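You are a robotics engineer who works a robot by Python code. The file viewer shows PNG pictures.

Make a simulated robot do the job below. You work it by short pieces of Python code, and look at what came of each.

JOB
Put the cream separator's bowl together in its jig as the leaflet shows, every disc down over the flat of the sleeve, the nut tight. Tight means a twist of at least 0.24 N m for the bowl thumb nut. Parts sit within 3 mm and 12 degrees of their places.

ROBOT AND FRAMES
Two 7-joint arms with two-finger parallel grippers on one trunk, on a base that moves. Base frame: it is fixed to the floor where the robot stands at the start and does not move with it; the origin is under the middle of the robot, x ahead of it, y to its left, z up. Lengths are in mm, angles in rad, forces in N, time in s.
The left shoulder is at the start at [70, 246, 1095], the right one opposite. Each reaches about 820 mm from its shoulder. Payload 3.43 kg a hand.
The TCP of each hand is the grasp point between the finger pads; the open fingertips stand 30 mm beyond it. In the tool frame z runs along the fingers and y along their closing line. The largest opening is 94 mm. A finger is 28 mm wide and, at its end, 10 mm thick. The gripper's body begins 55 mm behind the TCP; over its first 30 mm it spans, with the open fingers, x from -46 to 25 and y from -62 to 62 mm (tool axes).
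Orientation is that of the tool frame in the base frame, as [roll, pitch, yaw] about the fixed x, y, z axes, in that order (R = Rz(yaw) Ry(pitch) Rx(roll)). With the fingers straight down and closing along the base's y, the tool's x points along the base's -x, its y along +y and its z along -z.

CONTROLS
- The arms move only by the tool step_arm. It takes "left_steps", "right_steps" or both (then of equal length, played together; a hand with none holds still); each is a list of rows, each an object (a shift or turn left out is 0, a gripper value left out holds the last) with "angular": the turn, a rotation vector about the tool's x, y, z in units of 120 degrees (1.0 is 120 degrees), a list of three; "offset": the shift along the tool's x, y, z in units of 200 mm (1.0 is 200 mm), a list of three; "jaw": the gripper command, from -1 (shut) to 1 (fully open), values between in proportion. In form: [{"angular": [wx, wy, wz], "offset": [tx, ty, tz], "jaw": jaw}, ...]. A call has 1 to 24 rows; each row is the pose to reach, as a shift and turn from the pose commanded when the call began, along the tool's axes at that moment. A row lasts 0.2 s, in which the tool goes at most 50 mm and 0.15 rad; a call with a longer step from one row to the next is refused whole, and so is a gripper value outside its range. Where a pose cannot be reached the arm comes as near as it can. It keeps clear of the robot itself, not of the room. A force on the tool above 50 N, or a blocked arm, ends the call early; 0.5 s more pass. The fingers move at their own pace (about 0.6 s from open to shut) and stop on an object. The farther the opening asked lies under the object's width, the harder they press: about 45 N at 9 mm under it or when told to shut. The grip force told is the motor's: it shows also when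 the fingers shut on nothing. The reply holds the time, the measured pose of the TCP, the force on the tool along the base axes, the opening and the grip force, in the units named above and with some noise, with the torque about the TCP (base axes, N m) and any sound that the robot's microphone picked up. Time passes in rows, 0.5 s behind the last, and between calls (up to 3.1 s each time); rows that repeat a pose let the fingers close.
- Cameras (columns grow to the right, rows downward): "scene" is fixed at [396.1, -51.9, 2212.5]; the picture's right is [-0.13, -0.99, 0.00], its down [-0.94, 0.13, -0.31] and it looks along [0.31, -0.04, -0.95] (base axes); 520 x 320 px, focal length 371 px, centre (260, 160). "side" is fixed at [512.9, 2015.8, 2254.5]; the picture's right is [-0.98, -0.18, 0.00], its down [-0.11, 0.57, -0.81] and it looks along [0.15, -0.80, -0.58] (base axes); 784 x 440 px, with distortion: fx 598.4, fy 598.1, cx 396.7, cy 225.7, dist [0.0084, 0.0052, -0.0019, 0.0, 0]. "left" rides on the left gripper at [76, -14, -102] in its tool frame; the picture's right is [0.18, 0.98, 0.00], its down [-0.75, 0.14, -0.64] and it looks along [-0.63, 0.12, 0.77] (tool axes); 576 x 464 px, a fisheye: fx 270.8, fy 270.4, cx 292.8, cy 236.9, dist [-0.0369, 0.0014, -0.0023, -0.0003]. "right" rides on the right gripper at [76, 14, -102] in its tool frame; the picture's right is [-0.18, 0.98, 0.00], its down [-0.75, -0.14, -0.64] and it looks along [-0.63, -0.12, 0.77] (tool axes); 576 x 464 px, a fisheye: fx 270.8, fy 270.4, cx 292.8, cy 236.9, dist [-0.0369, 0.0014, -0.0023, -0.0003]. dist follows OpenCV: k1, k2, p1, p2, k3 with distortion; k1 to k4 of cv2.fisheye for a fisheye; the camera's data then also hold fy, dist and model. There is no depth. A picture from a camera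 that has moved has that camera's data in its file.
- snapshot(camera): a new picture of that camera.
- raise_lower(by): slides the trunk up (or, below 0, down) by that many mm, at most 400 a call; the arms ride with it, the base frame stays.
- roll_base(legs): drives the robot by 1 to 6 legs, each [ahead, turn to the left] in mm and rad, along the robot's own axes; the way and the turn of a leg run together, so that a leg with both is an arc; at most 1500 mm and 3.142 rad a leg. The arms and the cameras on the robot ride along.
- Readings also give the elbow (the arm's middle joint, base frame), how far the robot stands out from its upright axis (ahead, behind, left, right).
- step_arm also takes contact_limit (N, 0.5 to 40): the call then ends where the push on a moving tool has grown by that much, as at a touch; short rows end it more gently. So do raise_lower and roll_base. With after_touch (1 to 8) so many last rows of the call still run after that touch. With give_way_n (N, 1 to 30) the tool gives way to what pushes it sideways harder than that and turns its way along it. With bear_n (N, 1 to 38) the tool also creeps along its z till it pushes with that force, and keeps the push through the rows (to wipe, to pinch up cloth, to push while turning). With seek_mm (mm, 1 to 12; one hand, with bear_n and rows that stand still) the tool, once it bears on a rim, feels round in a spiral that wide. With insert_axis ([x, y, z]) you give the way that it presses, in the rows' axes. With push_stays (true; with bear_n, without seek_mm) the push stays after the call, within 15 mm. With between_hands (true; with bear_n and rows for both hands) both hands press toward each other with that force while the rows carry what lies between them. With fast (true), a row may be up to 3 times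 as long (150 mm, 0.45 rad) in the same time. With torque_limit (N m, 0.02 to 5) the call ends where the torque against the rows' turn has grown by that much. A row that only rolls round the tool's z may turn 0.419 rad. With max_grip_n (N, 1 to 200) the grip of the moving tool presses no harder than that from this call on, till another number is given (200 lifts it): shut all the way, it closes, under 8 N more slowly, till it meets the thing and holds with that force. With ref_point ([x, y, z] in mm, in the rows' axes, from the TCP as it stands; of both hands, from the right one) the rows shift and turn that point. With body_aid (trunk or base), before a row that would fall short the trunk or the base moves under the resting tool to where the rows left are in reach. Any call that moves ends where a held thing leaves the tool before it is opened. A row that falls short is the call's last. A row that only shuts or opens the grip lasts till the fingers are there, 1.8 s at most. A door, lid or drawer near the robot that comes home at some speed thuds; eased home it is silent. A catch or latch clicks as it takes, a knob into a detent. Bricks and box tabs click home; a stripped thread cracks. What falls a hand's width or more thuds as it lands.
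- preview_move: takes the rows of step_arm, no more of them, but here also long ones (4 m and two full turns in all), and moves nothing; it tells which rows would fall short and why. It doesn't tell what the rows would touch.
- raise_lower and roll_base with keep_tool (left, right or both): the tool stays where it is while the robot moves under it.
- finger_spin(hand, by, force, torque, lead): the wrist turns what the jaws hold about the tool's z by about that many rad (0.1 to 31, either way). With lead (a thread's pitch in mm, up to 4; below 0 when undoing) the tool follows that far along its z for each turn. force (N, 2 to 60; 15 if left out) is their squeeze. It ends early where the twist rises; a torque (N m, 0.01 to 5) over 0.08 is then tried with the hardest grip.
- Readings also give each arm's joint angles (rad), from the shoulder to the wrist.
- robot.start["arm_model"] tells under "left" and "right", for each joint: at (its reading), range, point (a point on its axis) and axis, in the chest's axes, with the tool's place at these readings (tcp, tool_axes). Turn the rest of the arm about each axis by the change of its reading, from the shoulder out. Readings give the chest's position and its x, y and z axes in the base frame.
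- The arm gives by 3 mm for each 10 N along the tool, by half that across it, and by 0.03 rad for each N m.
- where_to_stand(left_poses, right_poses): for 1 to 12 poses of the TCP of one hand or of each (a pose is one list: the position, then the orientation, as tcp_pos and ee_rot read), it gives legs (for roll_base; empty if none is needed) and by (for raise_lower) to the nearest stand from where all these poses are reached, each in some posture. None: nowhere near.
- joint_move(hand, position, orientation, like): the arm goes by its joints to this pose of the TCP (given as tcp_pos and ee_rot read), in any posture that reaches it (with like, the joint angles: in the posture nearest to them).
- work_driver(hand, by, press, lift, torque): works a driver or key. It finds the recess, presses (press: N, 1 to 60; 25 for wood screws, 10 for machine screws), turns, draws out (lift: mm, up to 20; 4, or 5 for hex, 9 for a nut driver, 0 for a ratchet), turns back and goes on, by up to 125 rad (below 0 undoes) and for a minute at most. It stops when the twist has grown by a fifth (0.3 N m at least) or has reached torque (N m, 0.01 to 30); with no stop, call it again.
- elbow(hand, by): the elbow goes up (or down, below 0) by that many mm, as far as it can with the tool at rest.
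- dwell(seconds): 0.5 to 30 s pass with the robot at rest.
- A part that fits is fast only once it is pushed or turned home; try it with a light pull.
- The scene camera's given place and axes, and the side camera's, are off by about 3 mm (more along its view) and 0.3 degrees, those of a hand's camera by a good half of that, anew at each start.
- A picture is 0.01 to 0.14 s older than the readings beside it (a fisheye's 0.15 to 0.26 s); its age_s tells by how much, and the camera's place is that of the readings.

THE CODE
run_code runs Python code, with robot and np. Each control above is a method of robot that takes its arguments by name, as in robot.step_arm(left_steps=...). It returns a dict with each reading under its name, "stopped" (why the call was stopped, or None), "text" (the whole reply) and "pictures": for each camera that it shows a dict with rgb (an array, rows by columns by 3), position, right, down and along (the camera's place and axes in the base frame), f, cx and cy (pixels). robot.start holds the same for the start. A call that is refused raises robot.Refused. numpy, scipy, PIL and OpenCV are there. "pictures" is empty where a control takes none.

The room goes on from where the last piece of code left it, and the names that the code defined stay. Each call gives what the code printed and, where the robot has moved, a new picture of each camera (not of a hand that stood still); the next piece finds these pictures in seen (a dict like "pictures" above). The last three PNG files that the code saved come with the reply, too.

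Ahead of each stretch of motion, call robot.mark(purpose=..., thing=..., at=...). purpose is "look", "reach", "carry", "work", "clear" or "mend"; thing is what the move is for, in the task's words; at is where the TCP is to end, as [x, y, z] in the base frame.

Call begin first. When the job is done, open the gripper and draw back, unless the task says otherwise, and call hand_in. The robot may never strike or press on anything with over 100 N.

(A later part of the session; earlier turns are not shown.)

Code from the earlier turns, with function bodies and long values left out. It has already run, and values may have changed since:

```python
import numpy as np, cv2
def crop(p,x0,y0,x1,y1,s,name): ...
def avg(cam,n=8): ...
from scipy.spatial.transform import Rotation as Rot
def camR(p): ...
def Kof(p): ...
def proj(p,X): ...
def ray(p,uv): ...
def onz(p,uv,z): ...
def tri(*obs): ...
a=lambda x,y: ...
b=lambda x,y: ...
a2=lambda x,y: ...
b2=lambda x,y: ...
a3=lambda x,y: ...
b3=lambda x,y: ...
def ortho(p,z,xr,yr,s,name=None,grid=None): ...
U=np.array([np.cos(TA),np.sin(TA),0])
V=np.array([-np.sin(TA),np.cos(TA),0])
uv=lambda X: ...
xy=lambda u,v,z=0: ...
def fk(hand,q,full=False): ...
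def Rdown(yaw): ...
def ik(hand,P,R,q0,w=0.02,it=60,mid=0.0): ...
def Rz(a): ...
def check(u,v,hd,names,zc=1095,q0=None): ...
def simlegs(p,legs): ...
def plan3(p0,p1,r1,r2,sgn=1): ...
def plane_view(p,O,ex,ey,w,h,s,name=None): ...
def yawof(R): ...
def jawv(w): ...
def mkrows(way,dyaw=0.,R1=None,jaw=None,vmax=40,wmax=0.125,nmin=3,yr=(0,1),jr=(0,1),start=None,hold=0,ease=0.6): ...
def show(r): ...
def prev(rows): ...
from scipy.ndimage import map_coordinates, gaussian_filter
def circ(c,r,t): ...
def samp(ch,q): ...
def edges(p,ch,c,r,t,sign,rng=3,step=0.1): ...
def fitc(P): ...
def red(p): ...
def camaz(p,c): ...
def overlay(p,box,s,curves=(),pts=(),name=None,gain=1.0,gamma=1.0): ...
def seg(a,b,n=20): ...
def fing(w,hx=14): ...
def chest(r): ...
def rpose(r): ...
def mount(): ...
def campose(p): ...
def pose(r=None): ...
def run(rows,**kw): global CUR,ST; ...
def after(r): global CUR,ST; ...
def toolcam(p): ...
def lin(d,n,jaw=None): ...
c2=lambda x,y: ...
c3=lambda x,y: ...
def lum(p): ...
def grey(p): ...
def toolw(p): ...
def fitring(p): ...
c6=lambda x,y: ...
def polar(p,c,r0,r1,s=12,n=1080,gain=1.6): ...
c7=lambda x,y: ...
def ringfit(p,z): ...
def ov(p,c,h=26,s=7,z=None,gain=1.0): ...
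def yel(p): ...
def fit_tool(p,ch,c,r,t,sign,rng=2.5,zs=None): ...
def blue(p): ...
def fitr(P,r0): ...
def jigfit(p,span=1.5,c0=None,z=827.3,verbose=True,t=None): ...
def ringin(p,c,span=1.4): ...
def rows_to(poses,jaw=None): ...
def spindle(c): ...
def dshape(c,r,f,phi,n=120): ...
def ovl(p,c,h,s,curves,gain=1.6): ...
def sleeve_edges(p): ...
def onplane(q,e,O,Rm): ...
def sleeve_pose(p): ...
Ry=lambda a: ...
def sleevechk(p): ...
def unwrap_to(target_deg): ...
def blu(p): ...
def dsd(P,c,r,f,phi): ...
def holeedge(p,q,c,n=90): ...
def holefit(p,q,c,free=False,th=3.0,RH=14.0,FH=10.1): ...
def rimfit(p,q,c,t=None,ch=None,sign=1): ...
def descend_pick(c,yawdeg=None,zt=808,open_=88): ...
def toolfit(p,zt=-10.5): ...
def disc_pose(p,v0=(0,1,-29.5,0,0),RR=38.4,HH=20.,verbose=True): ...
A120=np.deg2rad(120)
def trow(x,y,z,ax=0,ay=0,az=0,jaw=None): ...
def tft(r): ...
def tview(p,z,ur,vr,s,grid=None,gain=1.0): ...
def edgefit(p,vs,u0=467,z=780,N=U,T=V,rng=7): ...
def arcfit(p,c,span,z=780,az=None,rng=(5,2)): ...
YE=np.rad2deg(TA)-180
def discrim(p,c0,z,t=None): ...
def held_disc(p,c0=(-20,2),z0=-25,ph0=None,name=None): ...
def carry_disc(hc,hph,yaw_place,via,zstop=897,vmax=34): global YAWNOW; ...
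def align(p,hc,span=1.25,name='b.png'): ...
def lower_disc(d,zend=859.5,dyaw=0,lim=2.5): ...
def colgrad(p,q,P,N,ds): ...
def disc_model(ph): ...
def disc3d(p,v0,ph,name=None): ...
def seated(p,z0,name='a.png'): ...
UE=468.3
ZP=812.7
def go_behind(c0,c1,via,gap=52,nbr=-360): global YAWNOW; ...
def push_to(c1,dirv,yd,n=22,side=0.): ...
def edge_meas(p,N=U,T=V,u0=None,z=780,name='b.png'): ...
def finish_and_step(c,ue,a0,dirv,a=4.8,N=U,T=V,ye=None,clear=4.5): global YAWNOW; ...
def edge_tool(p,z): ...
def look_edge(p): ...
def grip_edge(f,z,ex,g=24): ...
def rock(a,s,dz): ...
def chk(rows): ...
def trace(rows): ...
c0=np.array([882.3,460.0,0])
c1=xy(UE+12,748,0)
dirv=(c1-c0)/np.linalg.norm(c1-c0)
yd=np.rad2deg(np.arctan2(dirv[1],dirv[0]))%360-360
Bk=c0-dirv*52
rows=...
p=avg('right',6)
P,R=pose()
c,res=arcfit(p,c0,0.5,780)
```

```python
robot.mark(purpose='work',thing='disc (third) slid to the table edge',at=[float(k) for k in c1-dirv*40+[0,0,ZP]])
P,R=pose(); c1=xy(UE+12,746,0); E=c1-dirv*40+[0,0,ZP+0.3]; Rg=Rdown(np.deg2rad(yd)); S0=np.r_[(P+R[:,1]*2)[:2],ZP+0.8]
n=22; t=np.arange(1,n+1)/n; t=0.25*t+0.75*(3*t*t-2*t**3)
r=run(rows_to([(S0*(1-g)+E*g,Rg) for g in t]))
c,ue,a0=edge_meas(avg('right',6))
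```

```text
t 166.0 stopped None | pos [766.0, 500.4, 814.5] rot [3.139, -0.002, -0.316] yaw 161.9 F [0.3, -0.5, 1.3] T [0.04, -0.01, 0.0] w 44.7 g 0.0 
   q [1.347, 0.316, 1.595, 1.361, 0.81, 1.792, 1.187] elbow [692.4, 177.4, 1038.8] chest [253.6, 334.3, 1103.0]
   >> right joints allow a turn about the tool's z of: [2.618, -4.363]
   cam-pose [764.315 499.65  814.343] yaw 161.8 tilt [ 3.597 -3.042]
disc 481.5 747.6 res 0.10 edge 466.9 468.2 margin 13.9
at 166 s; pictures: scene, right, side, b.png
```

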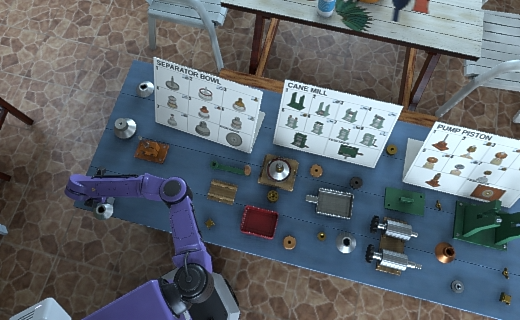

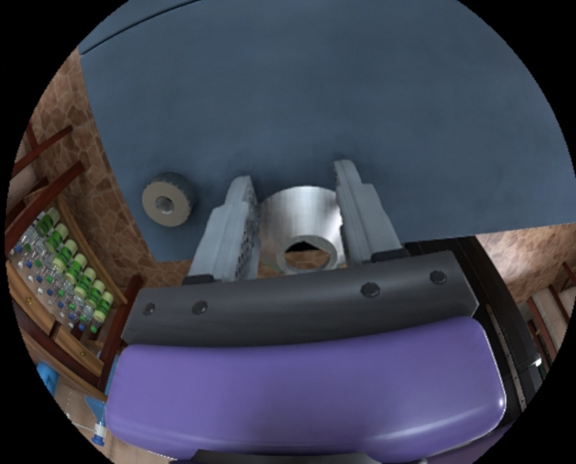

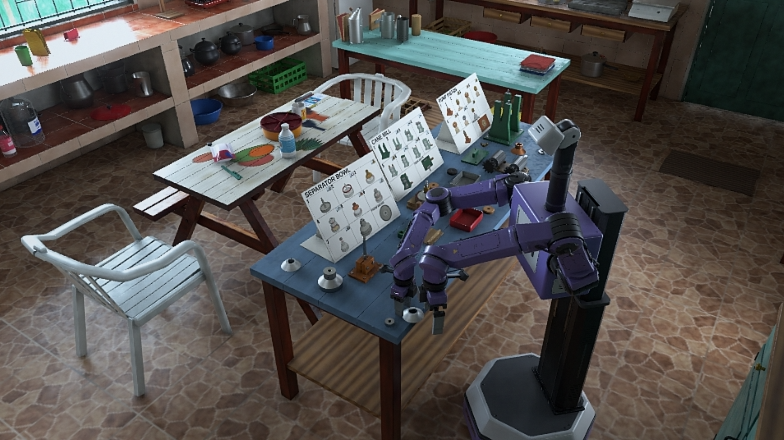

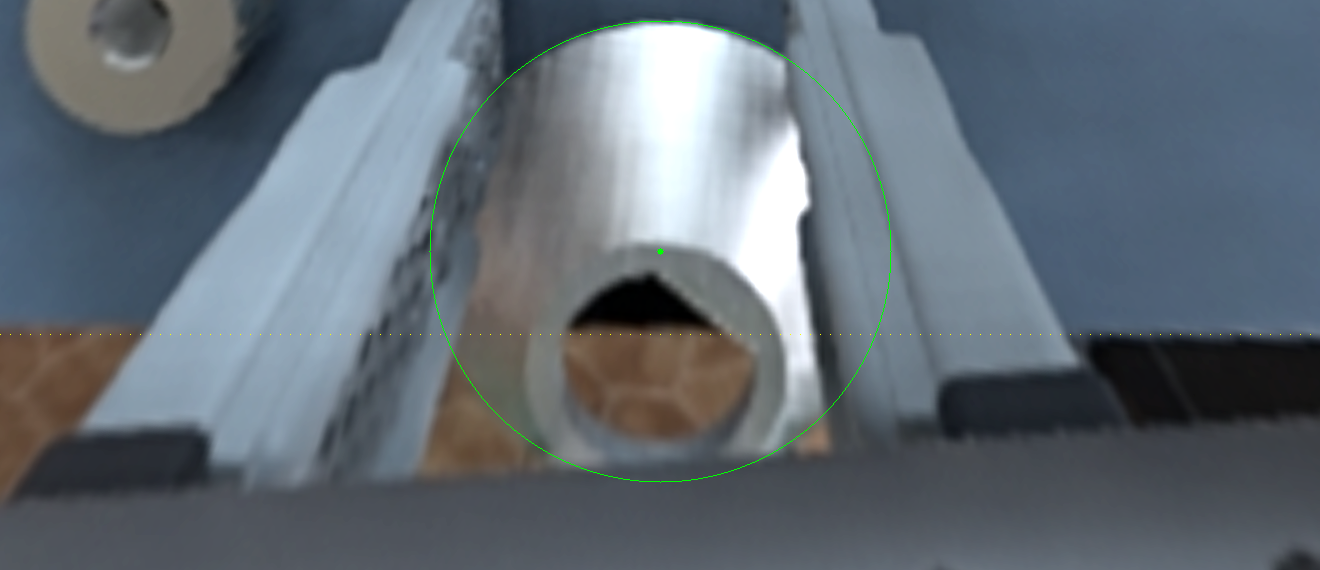

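```python
PN=avg('right',8)
robot.mark(purpose='reach',thing='disc (third) by its overhang',at=[float(k) for k in xy(450,747,806)])
r=finish_and_step(c,468.8,12.6,dirv)
f,z,ex=look_edge(avg('right',5))
```

```text
17
t 169.8 stopped None | pos [701.2, 522.2, 805.6] rot [3.138, 0.01, -0.391] yaw 157.6 F [0.4, 0.1, -0.7] T [-0.02, -0.01, -0.01] w 92.1 g 0.1 
   q [1.306, 0.265, 1.59, 1.484, 0.761, 1.81, 1.426] elbow [685.2, 189.8, 1028.0] chest [253.6, 334.5, 1103.0]
   >> right joints allow a turn about the tool's z of: [2.793, -4.538]
   cam-pose [700.011 521.662 806.404] yaw 157.6 tilt [-6.339 -0.311]
disc in tool (array([-24.144,   1.349,  38.399]), np.float64(0.10020067080054673)) z -25.5 edge x -18.4 -18.3 margin 5.8
at 170 s; pictures: scene, right, side, b.png
```

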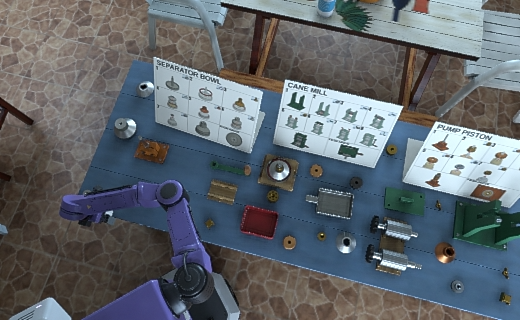

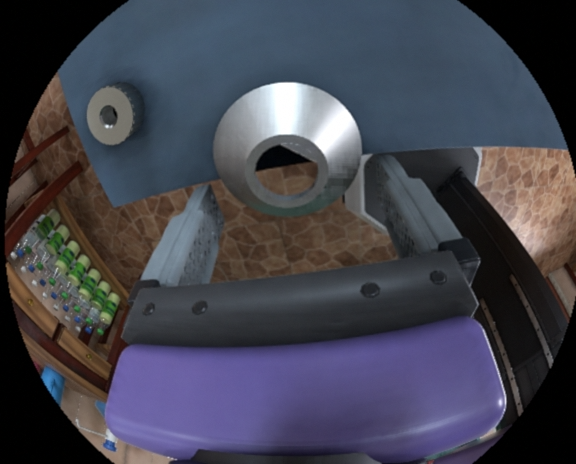

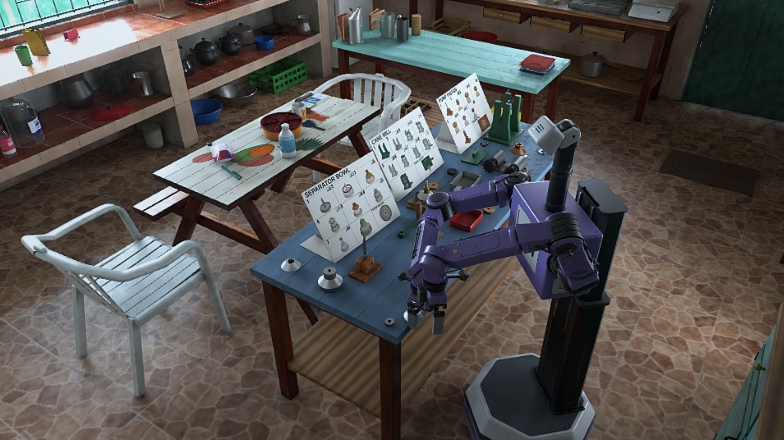

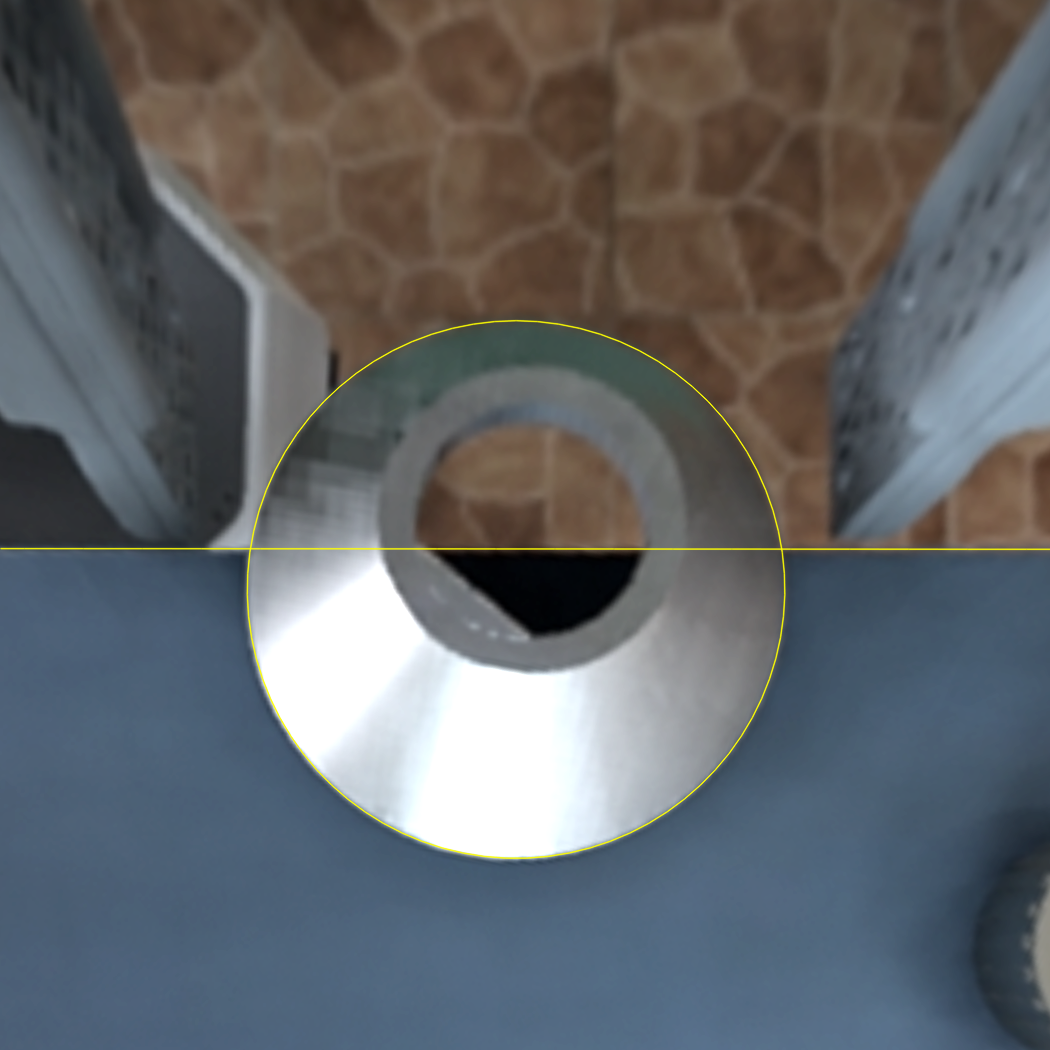

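```python
PN2=avg('right',8)
r=grip_edge(f,z,ex,g=15)
p=avg('right',6)
hc,hph=held_disc(p,c0=(-22,1.5),ph0=144,name='a.png'); print(hc)
```

```text
t 171.6 stopped None | pos [701.6, 522.9, 805.4] rot [3.138, 0.008, -0.391] yaw 157.6 F [-3.0, 0.1, 0.3] T [-0.04, 0.07, -0.01] w 74.4 g 13.0 
   q [1.307, 0.267, 1.588, 1.478, 0.763, 1.808, 1.422] elbow [686.3, 188.9, 1028.4] chest [253.2, 334.4, 1103.0]
   >> right joints allow a turn about the tool's z of: [2.618, -4.538]
   cam-pose [701.718 521.801 805.91 ] yaw 157.6 tilt [-5.341 -0.985]
rim (array([-22.556,   0.942,  38.405]), np.float64(0.0950508789885447)) z -24.9 flat 140.5
[-22.556   0.942  -4.894]
at 172 s; pictures: scene, right, side, a.png
```

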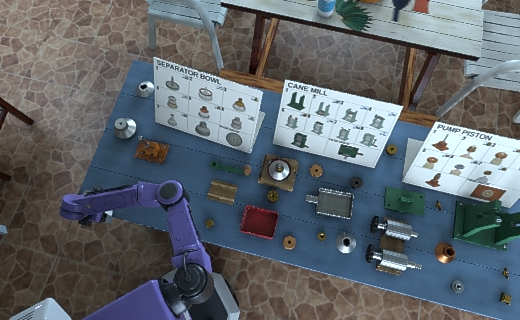

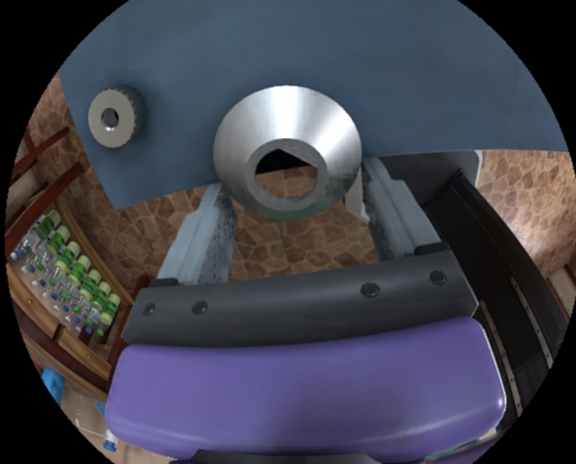

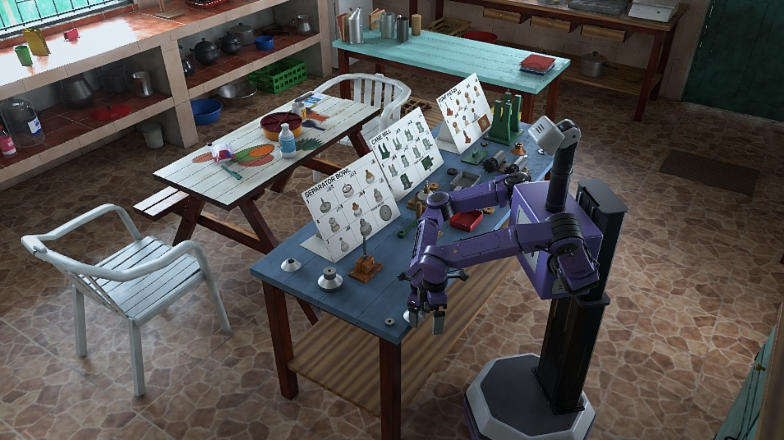

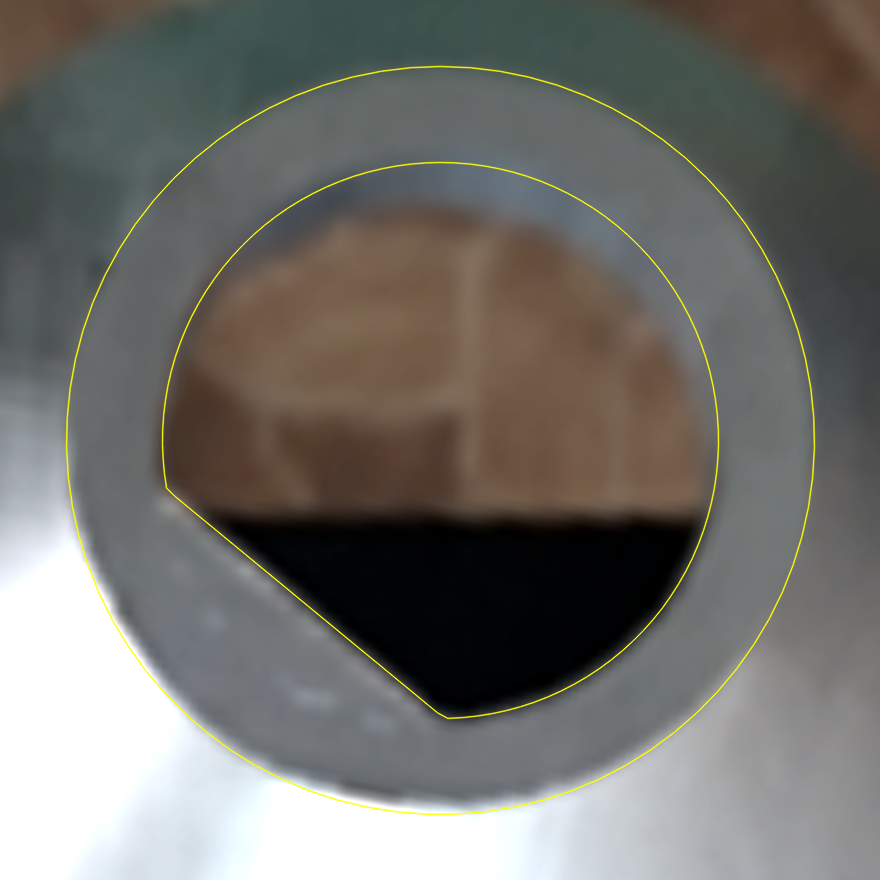

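```python
robot.mark(purpose='carry',thing='disc (third)',at=[761,-192,891])
r=run([trow(-0.6,0,-2),trow(-0.6,0,-5),trow(0,0,-9),trow(6,1,-13),trow(18,5,-16),trow(32,13,-19),trow(44,25,-22),trow(54,42,-26),trow(61,60,-30),trow(64,72,-33)])
p=avg('right',6)
v,Rm=disc3d(p,[hc[0],hc[1],hc[2]-20,0,0],hph,'a.png')
hc,hph=held_disc(p,c0=v[:2],z0=v[2],ph0=hph,name='b.png'); hc=v[:3]+20*Rm[:,2]
```

```text
t 172.6 stopped stopped in row 3 (right hand): the held thing left the tool; the commanded pose is now the measured one | pos [702.5, 523.2, 807.2] rot [3.138, 0.008, -0.391] yaw 157.6 F [-0.7, -0.2, 1.0] T [0.0, 0.03, -0.07] w 62.4 g 0.1 
   q [1.311, 0.267, 1.59, 1.484, 0.764, 1.812, 1.422] elbow [683.8, 187.6, 1027.1] chest [253.6, 334.4, 1103.1]
   >> right joints allow a turn about the tool's z of: [2.793, -4.538]
   >> stopped in row 3 (right hand): the held thing left the tool; the commanded pose is now the measured one
   cam-pose [702.659 521.68  807.704] yaw 157.7 tilt [-6.483 -0.541]
disc rim [-20.987  -0.606 -29.079] tilt mrad [-32.474 -21.761] hole [-21.422   0.044  -9.094] res 0.43
rim (array([-19.99 ,  -2.388,  38.43 ]), np.float64(0.7065010924004866)) z -29.3 flat 165.0
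at 173 s; pictures: scene, right, side, a.png, b.png
```

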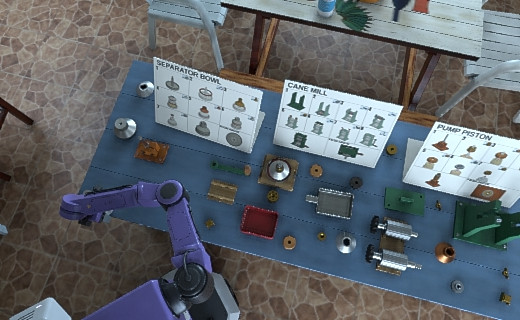

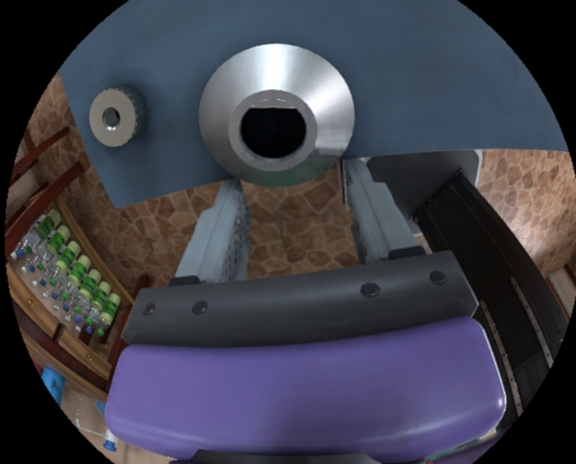

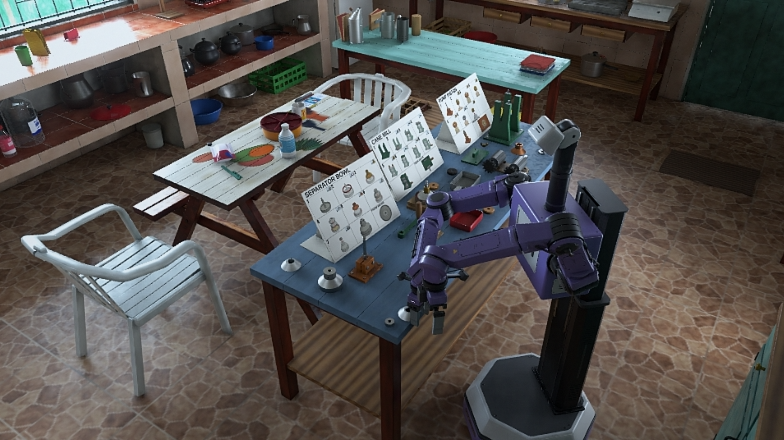

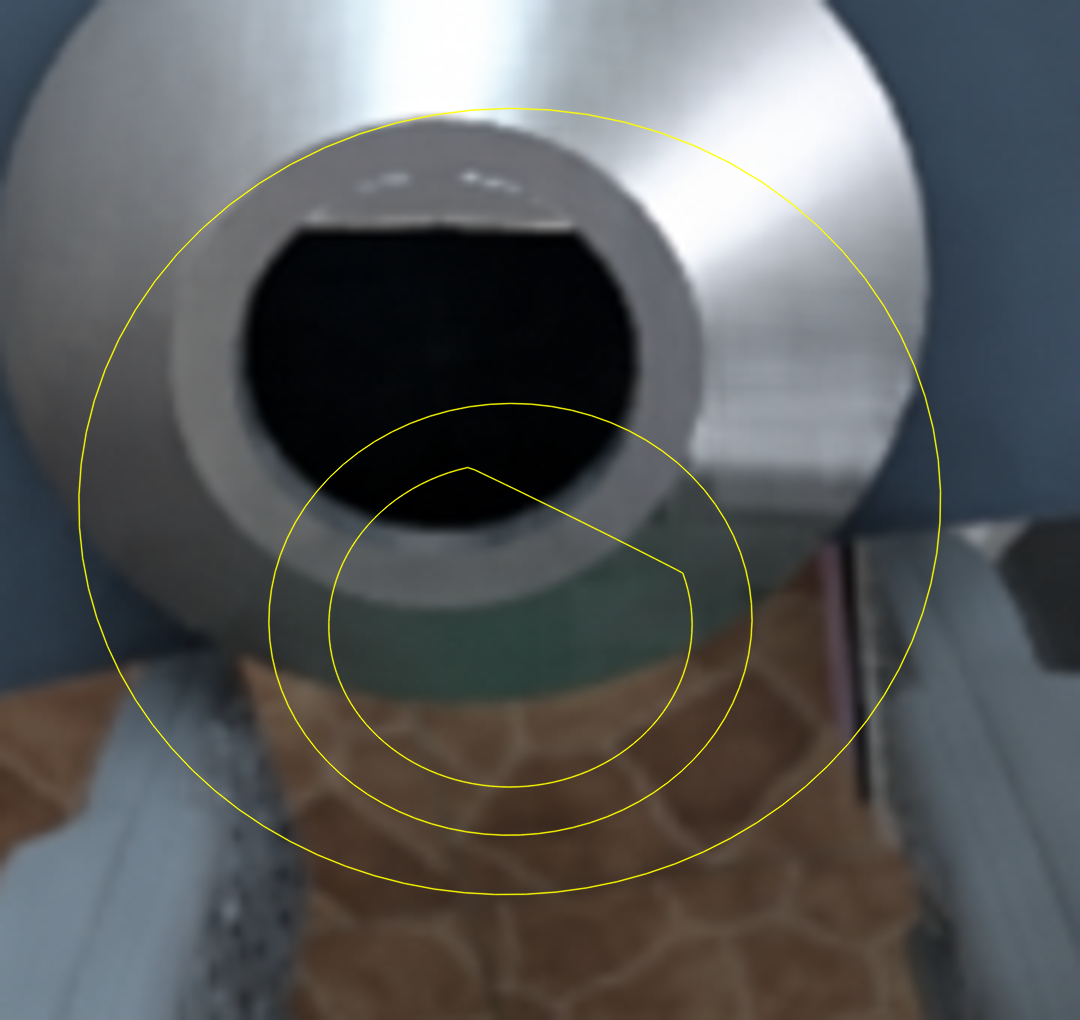

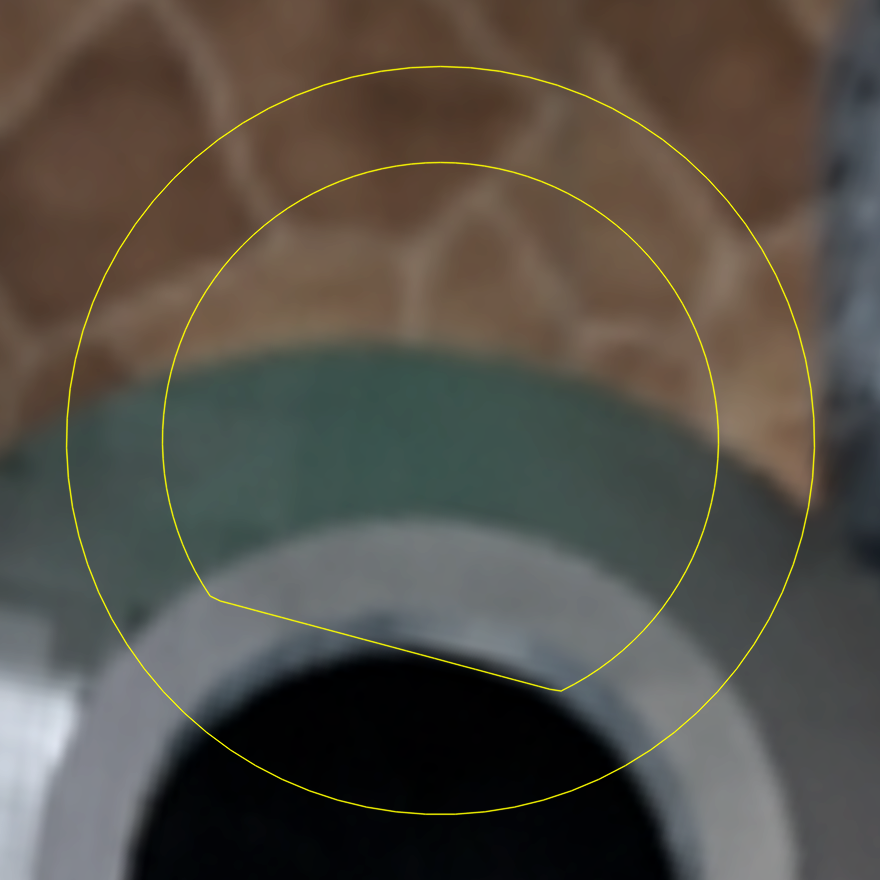

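```python
f,e=discrim(toolw(p) if False else p,(-41,-3),-27); print(f)
P,R=pose(); c0=P+R@np.array([-f[0][0],f[0][1]-1.4,0]); c0[2]=0; print(uv(c0),uv(P))
dirv=-U.copy(); yd=YE
Bk=c0+U*51; E=xy(UE+10+39.5,c0@V,ZP)
robot.mark(purpose='mend',thing='disc (third) pushed back to the edge',at=[float(k) for k in E])
rows=mkrows([P-U*1+[0,0,18],P*[1,1,0]+U*14+[0,0,838],Bk-U*18+[0,0,839],Bk+[0,0,826],Bk+[0,0,ZP+0.5]],unwrap_to(yd),jaw=44,vmax=14,jr=(0.2,0.7))
Rg=Rdown(np.deg2rad(yd)); B1=Bk+[0,0,ZP+0.2]
rows+=rows_to([(B1*(1-g)+E*g,Rg) for g in (0.15,0.38,0.62,0.82,0.95,1)])
chk(rows); trace(rows)
```

```text
(array([-43.942,  -0.523,  38.594]), np.float64(0.06636328730811414))
[497.405 750.327   0.   ] [453.459 748.502 807.704]
19 rows, max step 13.8 mm 0.001 rad
[702. 522. 813.] [453. 749. 813.] yaw 158 jaw 62
[702. 522. 821.] [452. 749. 821.] yaw 158 jaw 62
[704. 521. 831.] [455. 748. 831.] yaw 158 jaw 62
[713. 517. 837.] [465. 748. 837.] yaw 158 jaw 60
[725. 513. 838.] [477. 749. 838.] yaw 158 jaw 57
[738. 508. 839.] [491. 749. 839.] yaw 158 jaw 53
[751. 503. 839.] [505. 750. 839.] yaw 158 jaw 50
[763. 499. 839.] [518. 750. 839.] yaw 158 jaw 46
[775. 494. 839.] [531. 750. 839.] yaw 158 jaw 44
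[785. 490. 835.] [542. 750. 835.] yaw 158 jaw 44
[791. 488. 827.] [548. 750. 827.] yaw 158 jaw 44
[791. 487. 819.] [548. 750. 819.] yaw 158 jaw 44
[791. 487. 813.] [548. 750. 813.] yaw 158 jaw 44
[787. 489. 813.] [544. 750. 813.] yaw 158 jaw nan
[780. 492. 813.] [537. 750. 813.] yaw 158 jaw nan
[774. 495. 813.] [529. 750. 813.] yaw 158 jaw nan
[768. 497. 813.] [523. 750. 813.] yaw 158 jaw nan
[764. 498. 813.] [519. 750. 813.] yaw 158 jaw nan
[763. 499. 813.] [518. 750. 813.] yaw 158 jaw nan
at 173 s; pictures: none, as the robot has not moved
```

```python
r=run(rows); YAWNOW=yd
p=avg('right',8)
c,ue,a0=edge_meas(p)
def hole_edge(p,c,N=U,T=V,u0=None,z=780,w=7):
    u0=u0 or UE; ds=np.arange(-6,6,0.05); im=p['rgb'].astype(float); out=[]
    for dv in np.linspace(-w,w,9):
        q=proj(p,(u0+ds)[:,None]*N+(c@T+dv)*T+[0,0,z]); val=samp(im.sum(2),q); g=-np.gradient(gaussian_filter(val,4)); out.append(u0+ds[g.argmax()])
    return np.array(out)
he=hole_edge(p,c); print(he,'margin',c@U-np.median(he))
```

```text
t 177.4 stopped None | pos [763.9, 500.1, 813.0] rot [3.139, -0.001, -0.39] yaw 157.7 F [-0.1, 0.1, 1.8] T [-0.01, -0.02, 0.0] w 44.4 g 0.1 
   q [1.349, 0.319, 1.587, 1.372, 0.819, 1.785, 1.272] elbow [690.7, 175.5, 1039.6] chest [253.6, 334.3, 1103.0]
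   >> right joints allow a turn about the tool's z of: [2.618, -4.363]
   cam-pose [762.536 500.588 813.295] yaw 157.7 tilt [-0.42  -0.772]
disc 476.8 750.4 res 0.10 edge 468.1 469.2 margin 8.2
[473.45 473.85 473.95 470.95 471.35 470.8  473.15 466.7  468.3 ] margin 5.463751865745678
at 178 s; pictures: scene, right, side, b.png
```

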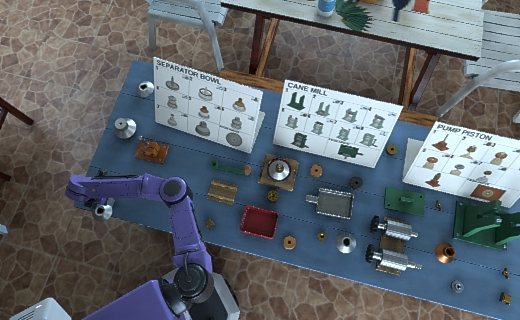

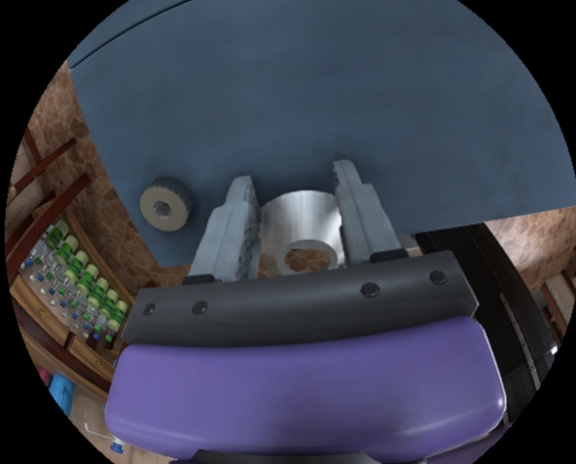

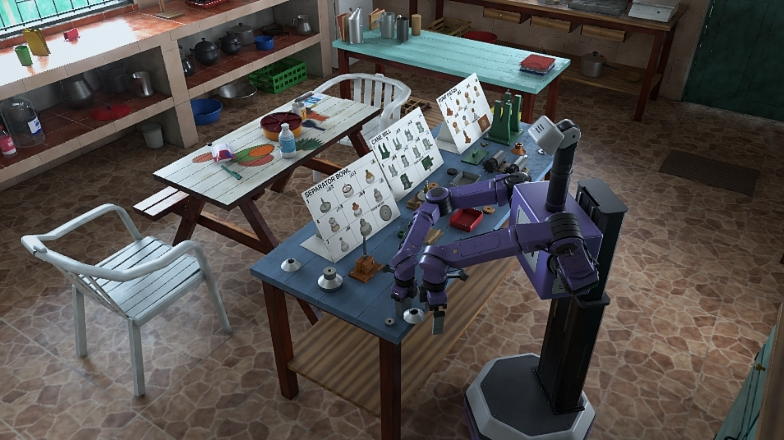

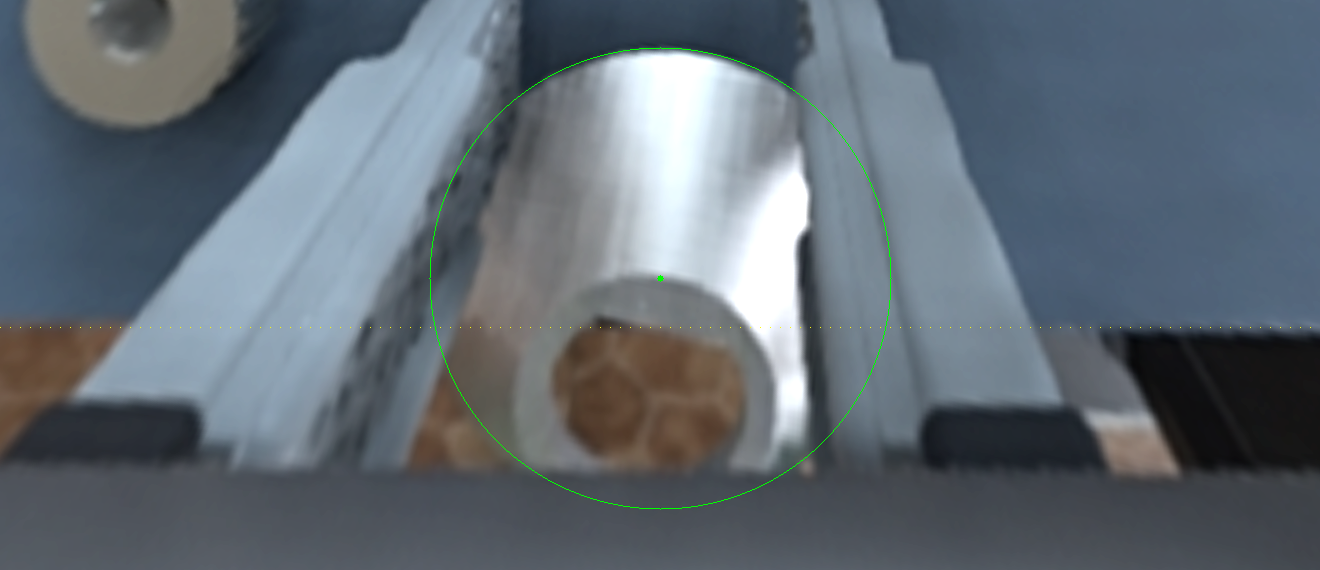

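```python
r=run([trow(-1.2,0,0),trow(-2.8,0,0),trow(-3.9,0,0),trow(-4.4,0,0)])
p=avg('right',8)
c,ue,a0=edge_meas(p)
```

```text
t 178.8 stopped None | pos [759.2, 502.0, 810.7] rot [3.139, -0.001, -0.39] yaw 157.7 F [0.5, -0.1, 0.8] T [0.01, 0.0, 0.0] w 44.4 g 0.1 
   q [1.346, 0.316, 1.587, 1.377, 0.817, 1.784, 1.283] elbow [687.7, 175.2, 1041.0] chest [253.6, 334.3, 1103.0]
   >> right joints allow a turn about the tool's z of: [2.618, -4.363]
   cam-pose [758.069 501.485 812.109] yaw 157.7 tilt [ 0.808 -0.916]
disc 471.8 749.6 res 0.09 edge 467.7 468.8 margin 3.5
at 179 s; pictures: scene, right, side, b.png
```

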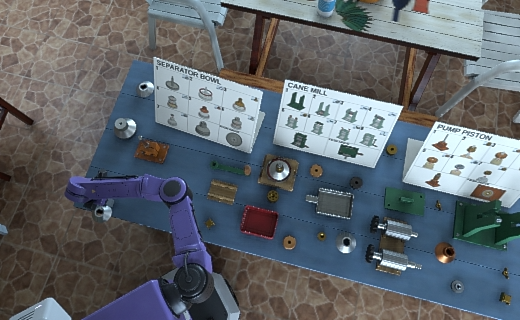

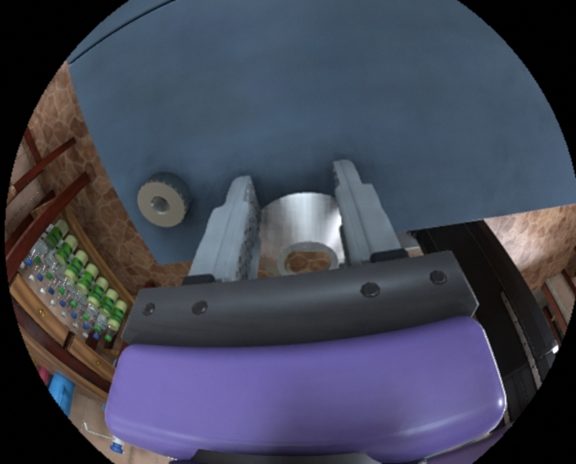

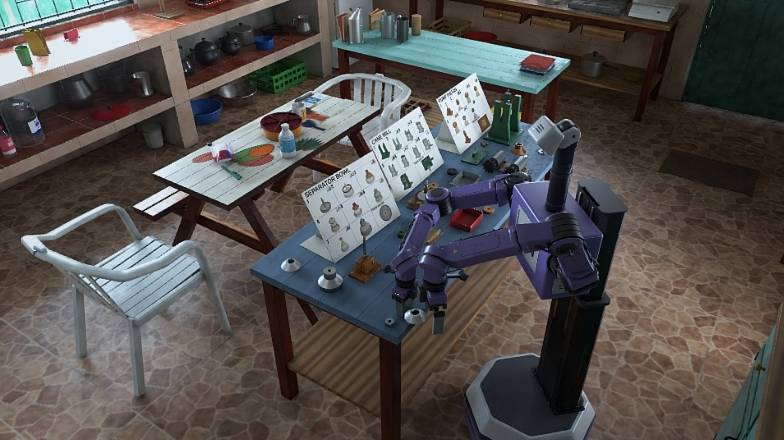

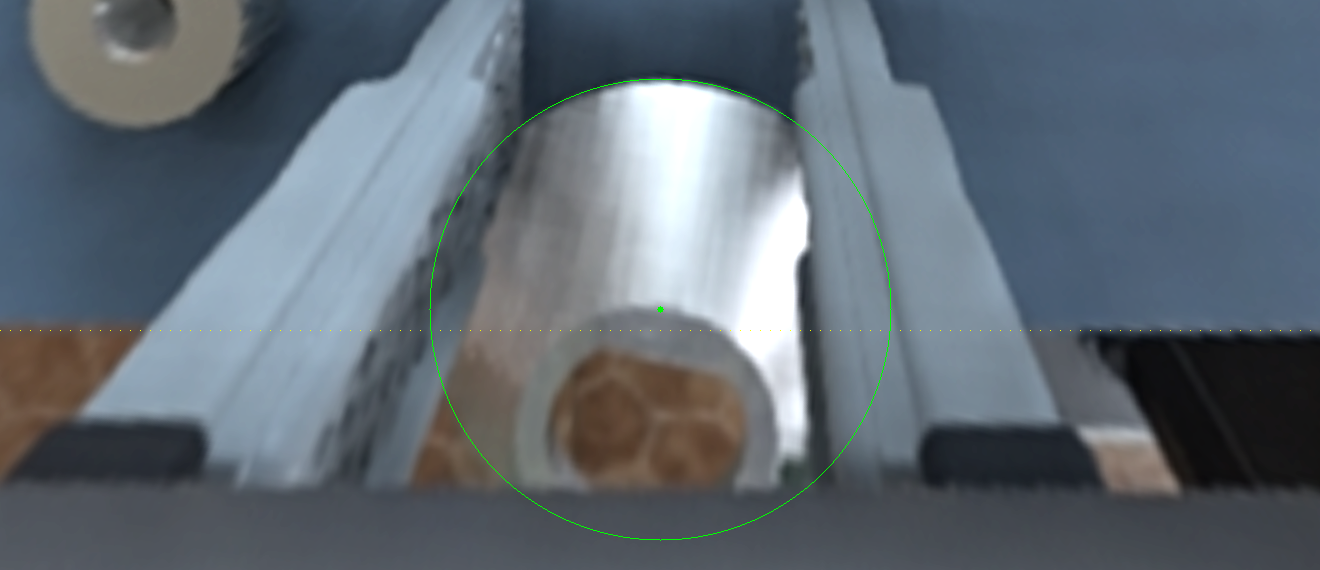

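```python
def step_round(c,ue,dirv,N=U,T=V,ye=None,clear=4.5):
    global YAWNOW
    ye=YE if ye is None else ye
    P,R=pose(); cv=(P+dirv*39)@T*0.5+c@T*0.5; G=N*(ue-14-clear)+T*cv
    st=mkrows([P-dirv*2.5+[0,0,15],(P+G)/2*[1,1,0]+[0,0,836],G+[0,0,824],G+[0,0,806.3]],unwrap_to(ye),jaw=92,vmax=11,yr=(0.15,0.75),jr=(0.08,0.45))
    assert chk(st); r=run(st); YAWNOW=ye; return r
robot.mark(purpose='reach',thing='disc (third) by its overhang',at=[float(k) for k in xy(450,749,806)])
r=step_round(c,468.6,dirv)
f,z,ex=look_edge(avg('right',5))
```

```text
13 rows, max step 10.3 mm 0.000 rad
t 181.8 stopped None | pos [701.5, 525.0, 806.3] rot [3.139, 0.001, -0.39] yaw 157.7 F [-0.1, -0.2, -0.2] T [0.01, 0.0, -0.01] w 92.4 g 0.0 
   q [1.323, 0.26, 1.571, 1.48, 0.78, 1.796, 1.436] elbow [682.1, 191.0, 1031.8] chest [253.7, 334.4, 1103.0]
   >> right joints allow a turn about the tool's z of: [2.793, -4.538]
   cam-pose [700.903 523.828 806.915] yaw 157.8 tilt [-1.133 -1.432]
disc in tool (array([-19.879,   0.42 ,  38.397]), np.float64(0.10016899546268121)) z -27.1 edge x -19.0 -18.2 margin 1.2
at 182 s; pictures: scene, right, side, b.png
```

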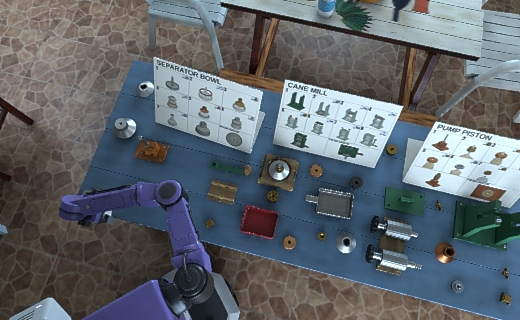

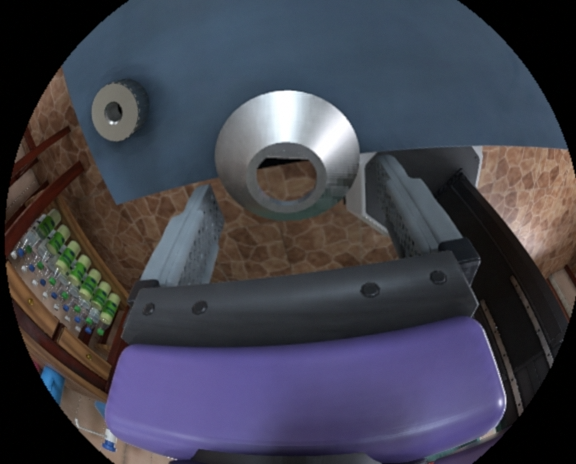

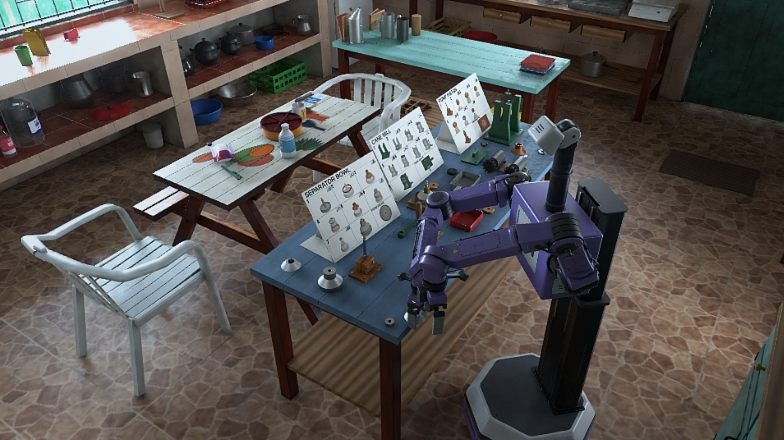

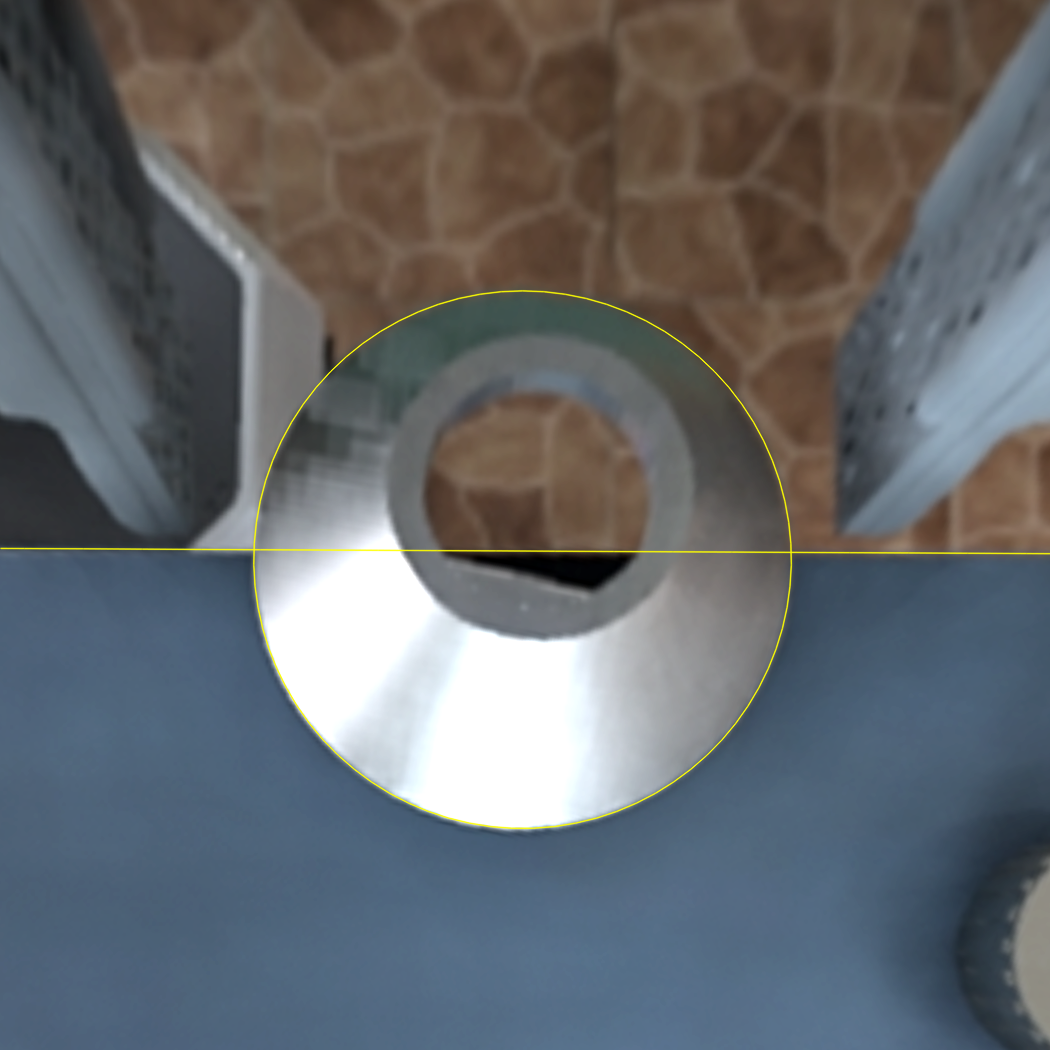

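```python
r=grip_edge(f,z,ex+0.4,g=15)
p=avg('right',6)
hc,hph=held_disc(p,c0=(-18,1.3),ph0=168,name='a.png'); print(hc)
```

```text
t 183.7 stopped None | pos [704.6, 525.0, 804.8] rot [3.139, 0.001, -0.39] yaw 157.7 F [-0.1, 1.0, 0.6] T [0.01, 0.0, -0.01] w 75.1 g 13.5 
   q [1.321, 0.258, 1.569, 1.47, 0.78, 1.791, 1.431] elbow [683.0, 188.6, 1032.5] chest [253.6, 334.4, 1103.0]
   >> right joints allow a turn about the tool's z of: [2.618, -4.538]
   cam-pose [702.429 524.172 805.211] yaw 157.8 tilt [-0.225 -2.486]
rim (array([-18.003,   1.319,  38.398]), np.float64(0.0792674887868614)) z -24.7 flat 167.0
[-18.003   1.319  -4.725]
at 184 s; pictures: scene, right, side, a.png
```

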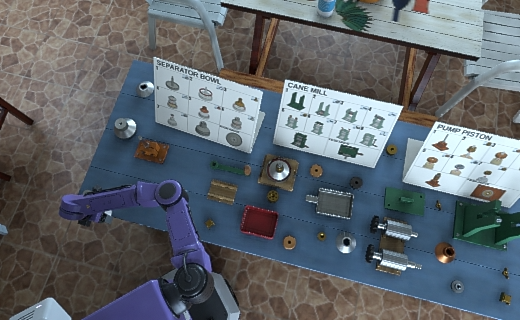

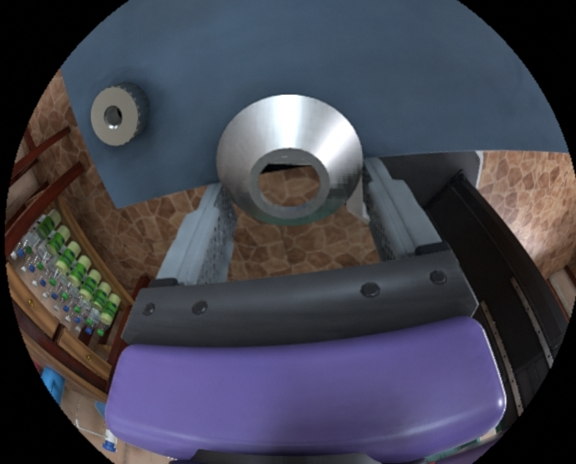

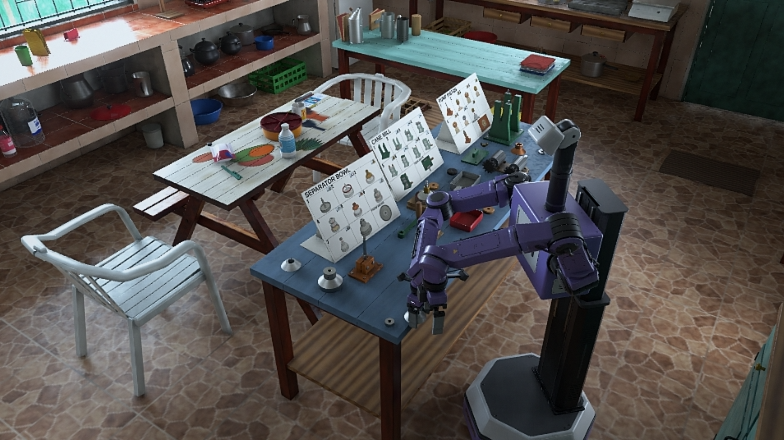

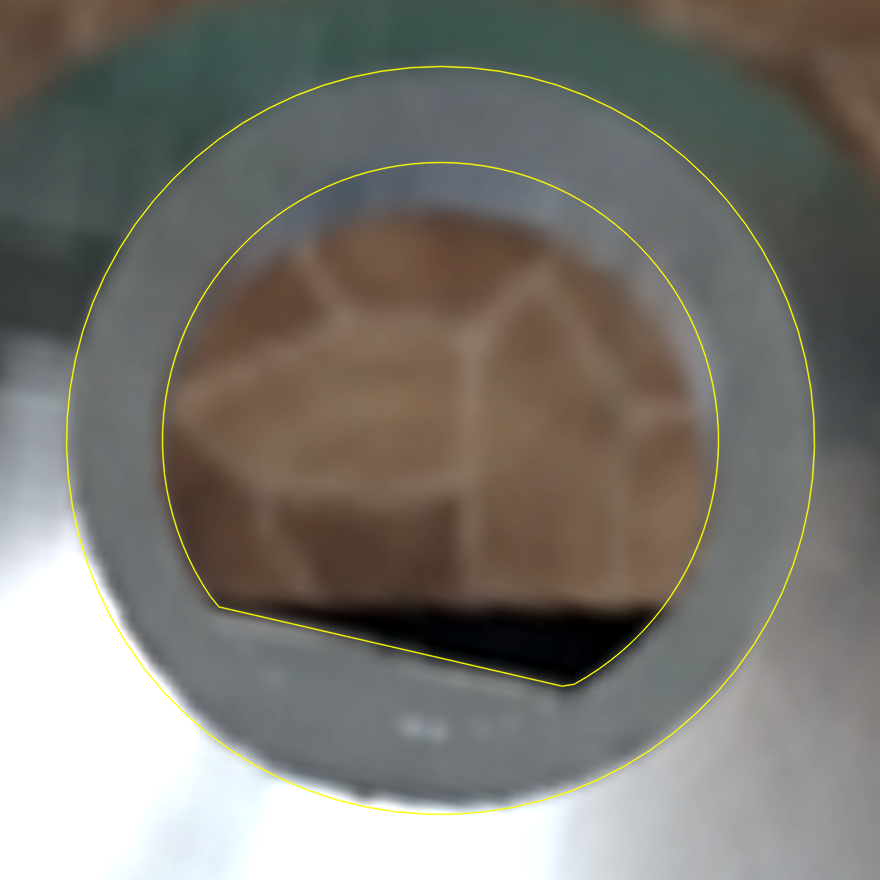

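```python
robot.mark(purpose='carry',thing='disc (third)',at=[765,-182,891])
r=run([trow(0,0,-2),trow(0,0,-5),trow(0.5,0,-9),trow(6,1,-13),trow(18,5,-16),trow(32,13,-19),trow(44,25,-22),trow(54,42,-26),trow(61,60,-30),trow(64,72,-33)])
p=avg('right',6)
v,Rm=disc3d(p,[hc[0],hc[1],hc[2]-20,0,0],hph,'a.png')
hc,hph=held_disc(p,c0=v[:2],z0=v[2],ph0=hph,name='b.png'); hc=v[:3]+20*Rm[:,2]
```

```text
t 186.2 stopped None | pos [735.8, 433.9, 837.1] rot [3.141, 0.001, -0.39] yaw 157.7 F [0.2, -0.9, -0.3] T [-0.03, -0.01, 0.01] w 75.1 g 13.0 
   q [1.358, 0.574, 1.607, 1.726, 0.803, 1.84, 1.339] elbow [693.6, 102.6, 1048.5] chest [253.5, 333.7, 1103.6]
   >> right joints allow a turn about the tool's z of: [2.618, -4.538]
   cam-pose [734.742 433.386 838.667] yaw 157.8 tilt [0.965 0.721]
disc rim [-18.135   1.362 -24.29 ] tilt mrad [5.604 5.069] hole [-18.034   1.25   -4.291] res 0.14
rim (array([-17.996,   1.359,  38.407]), np.float64(0.039924144914159854)) z -24.6 flat 166.0
at 186 s; pictures: scene, right, side, a.png, b.png
```

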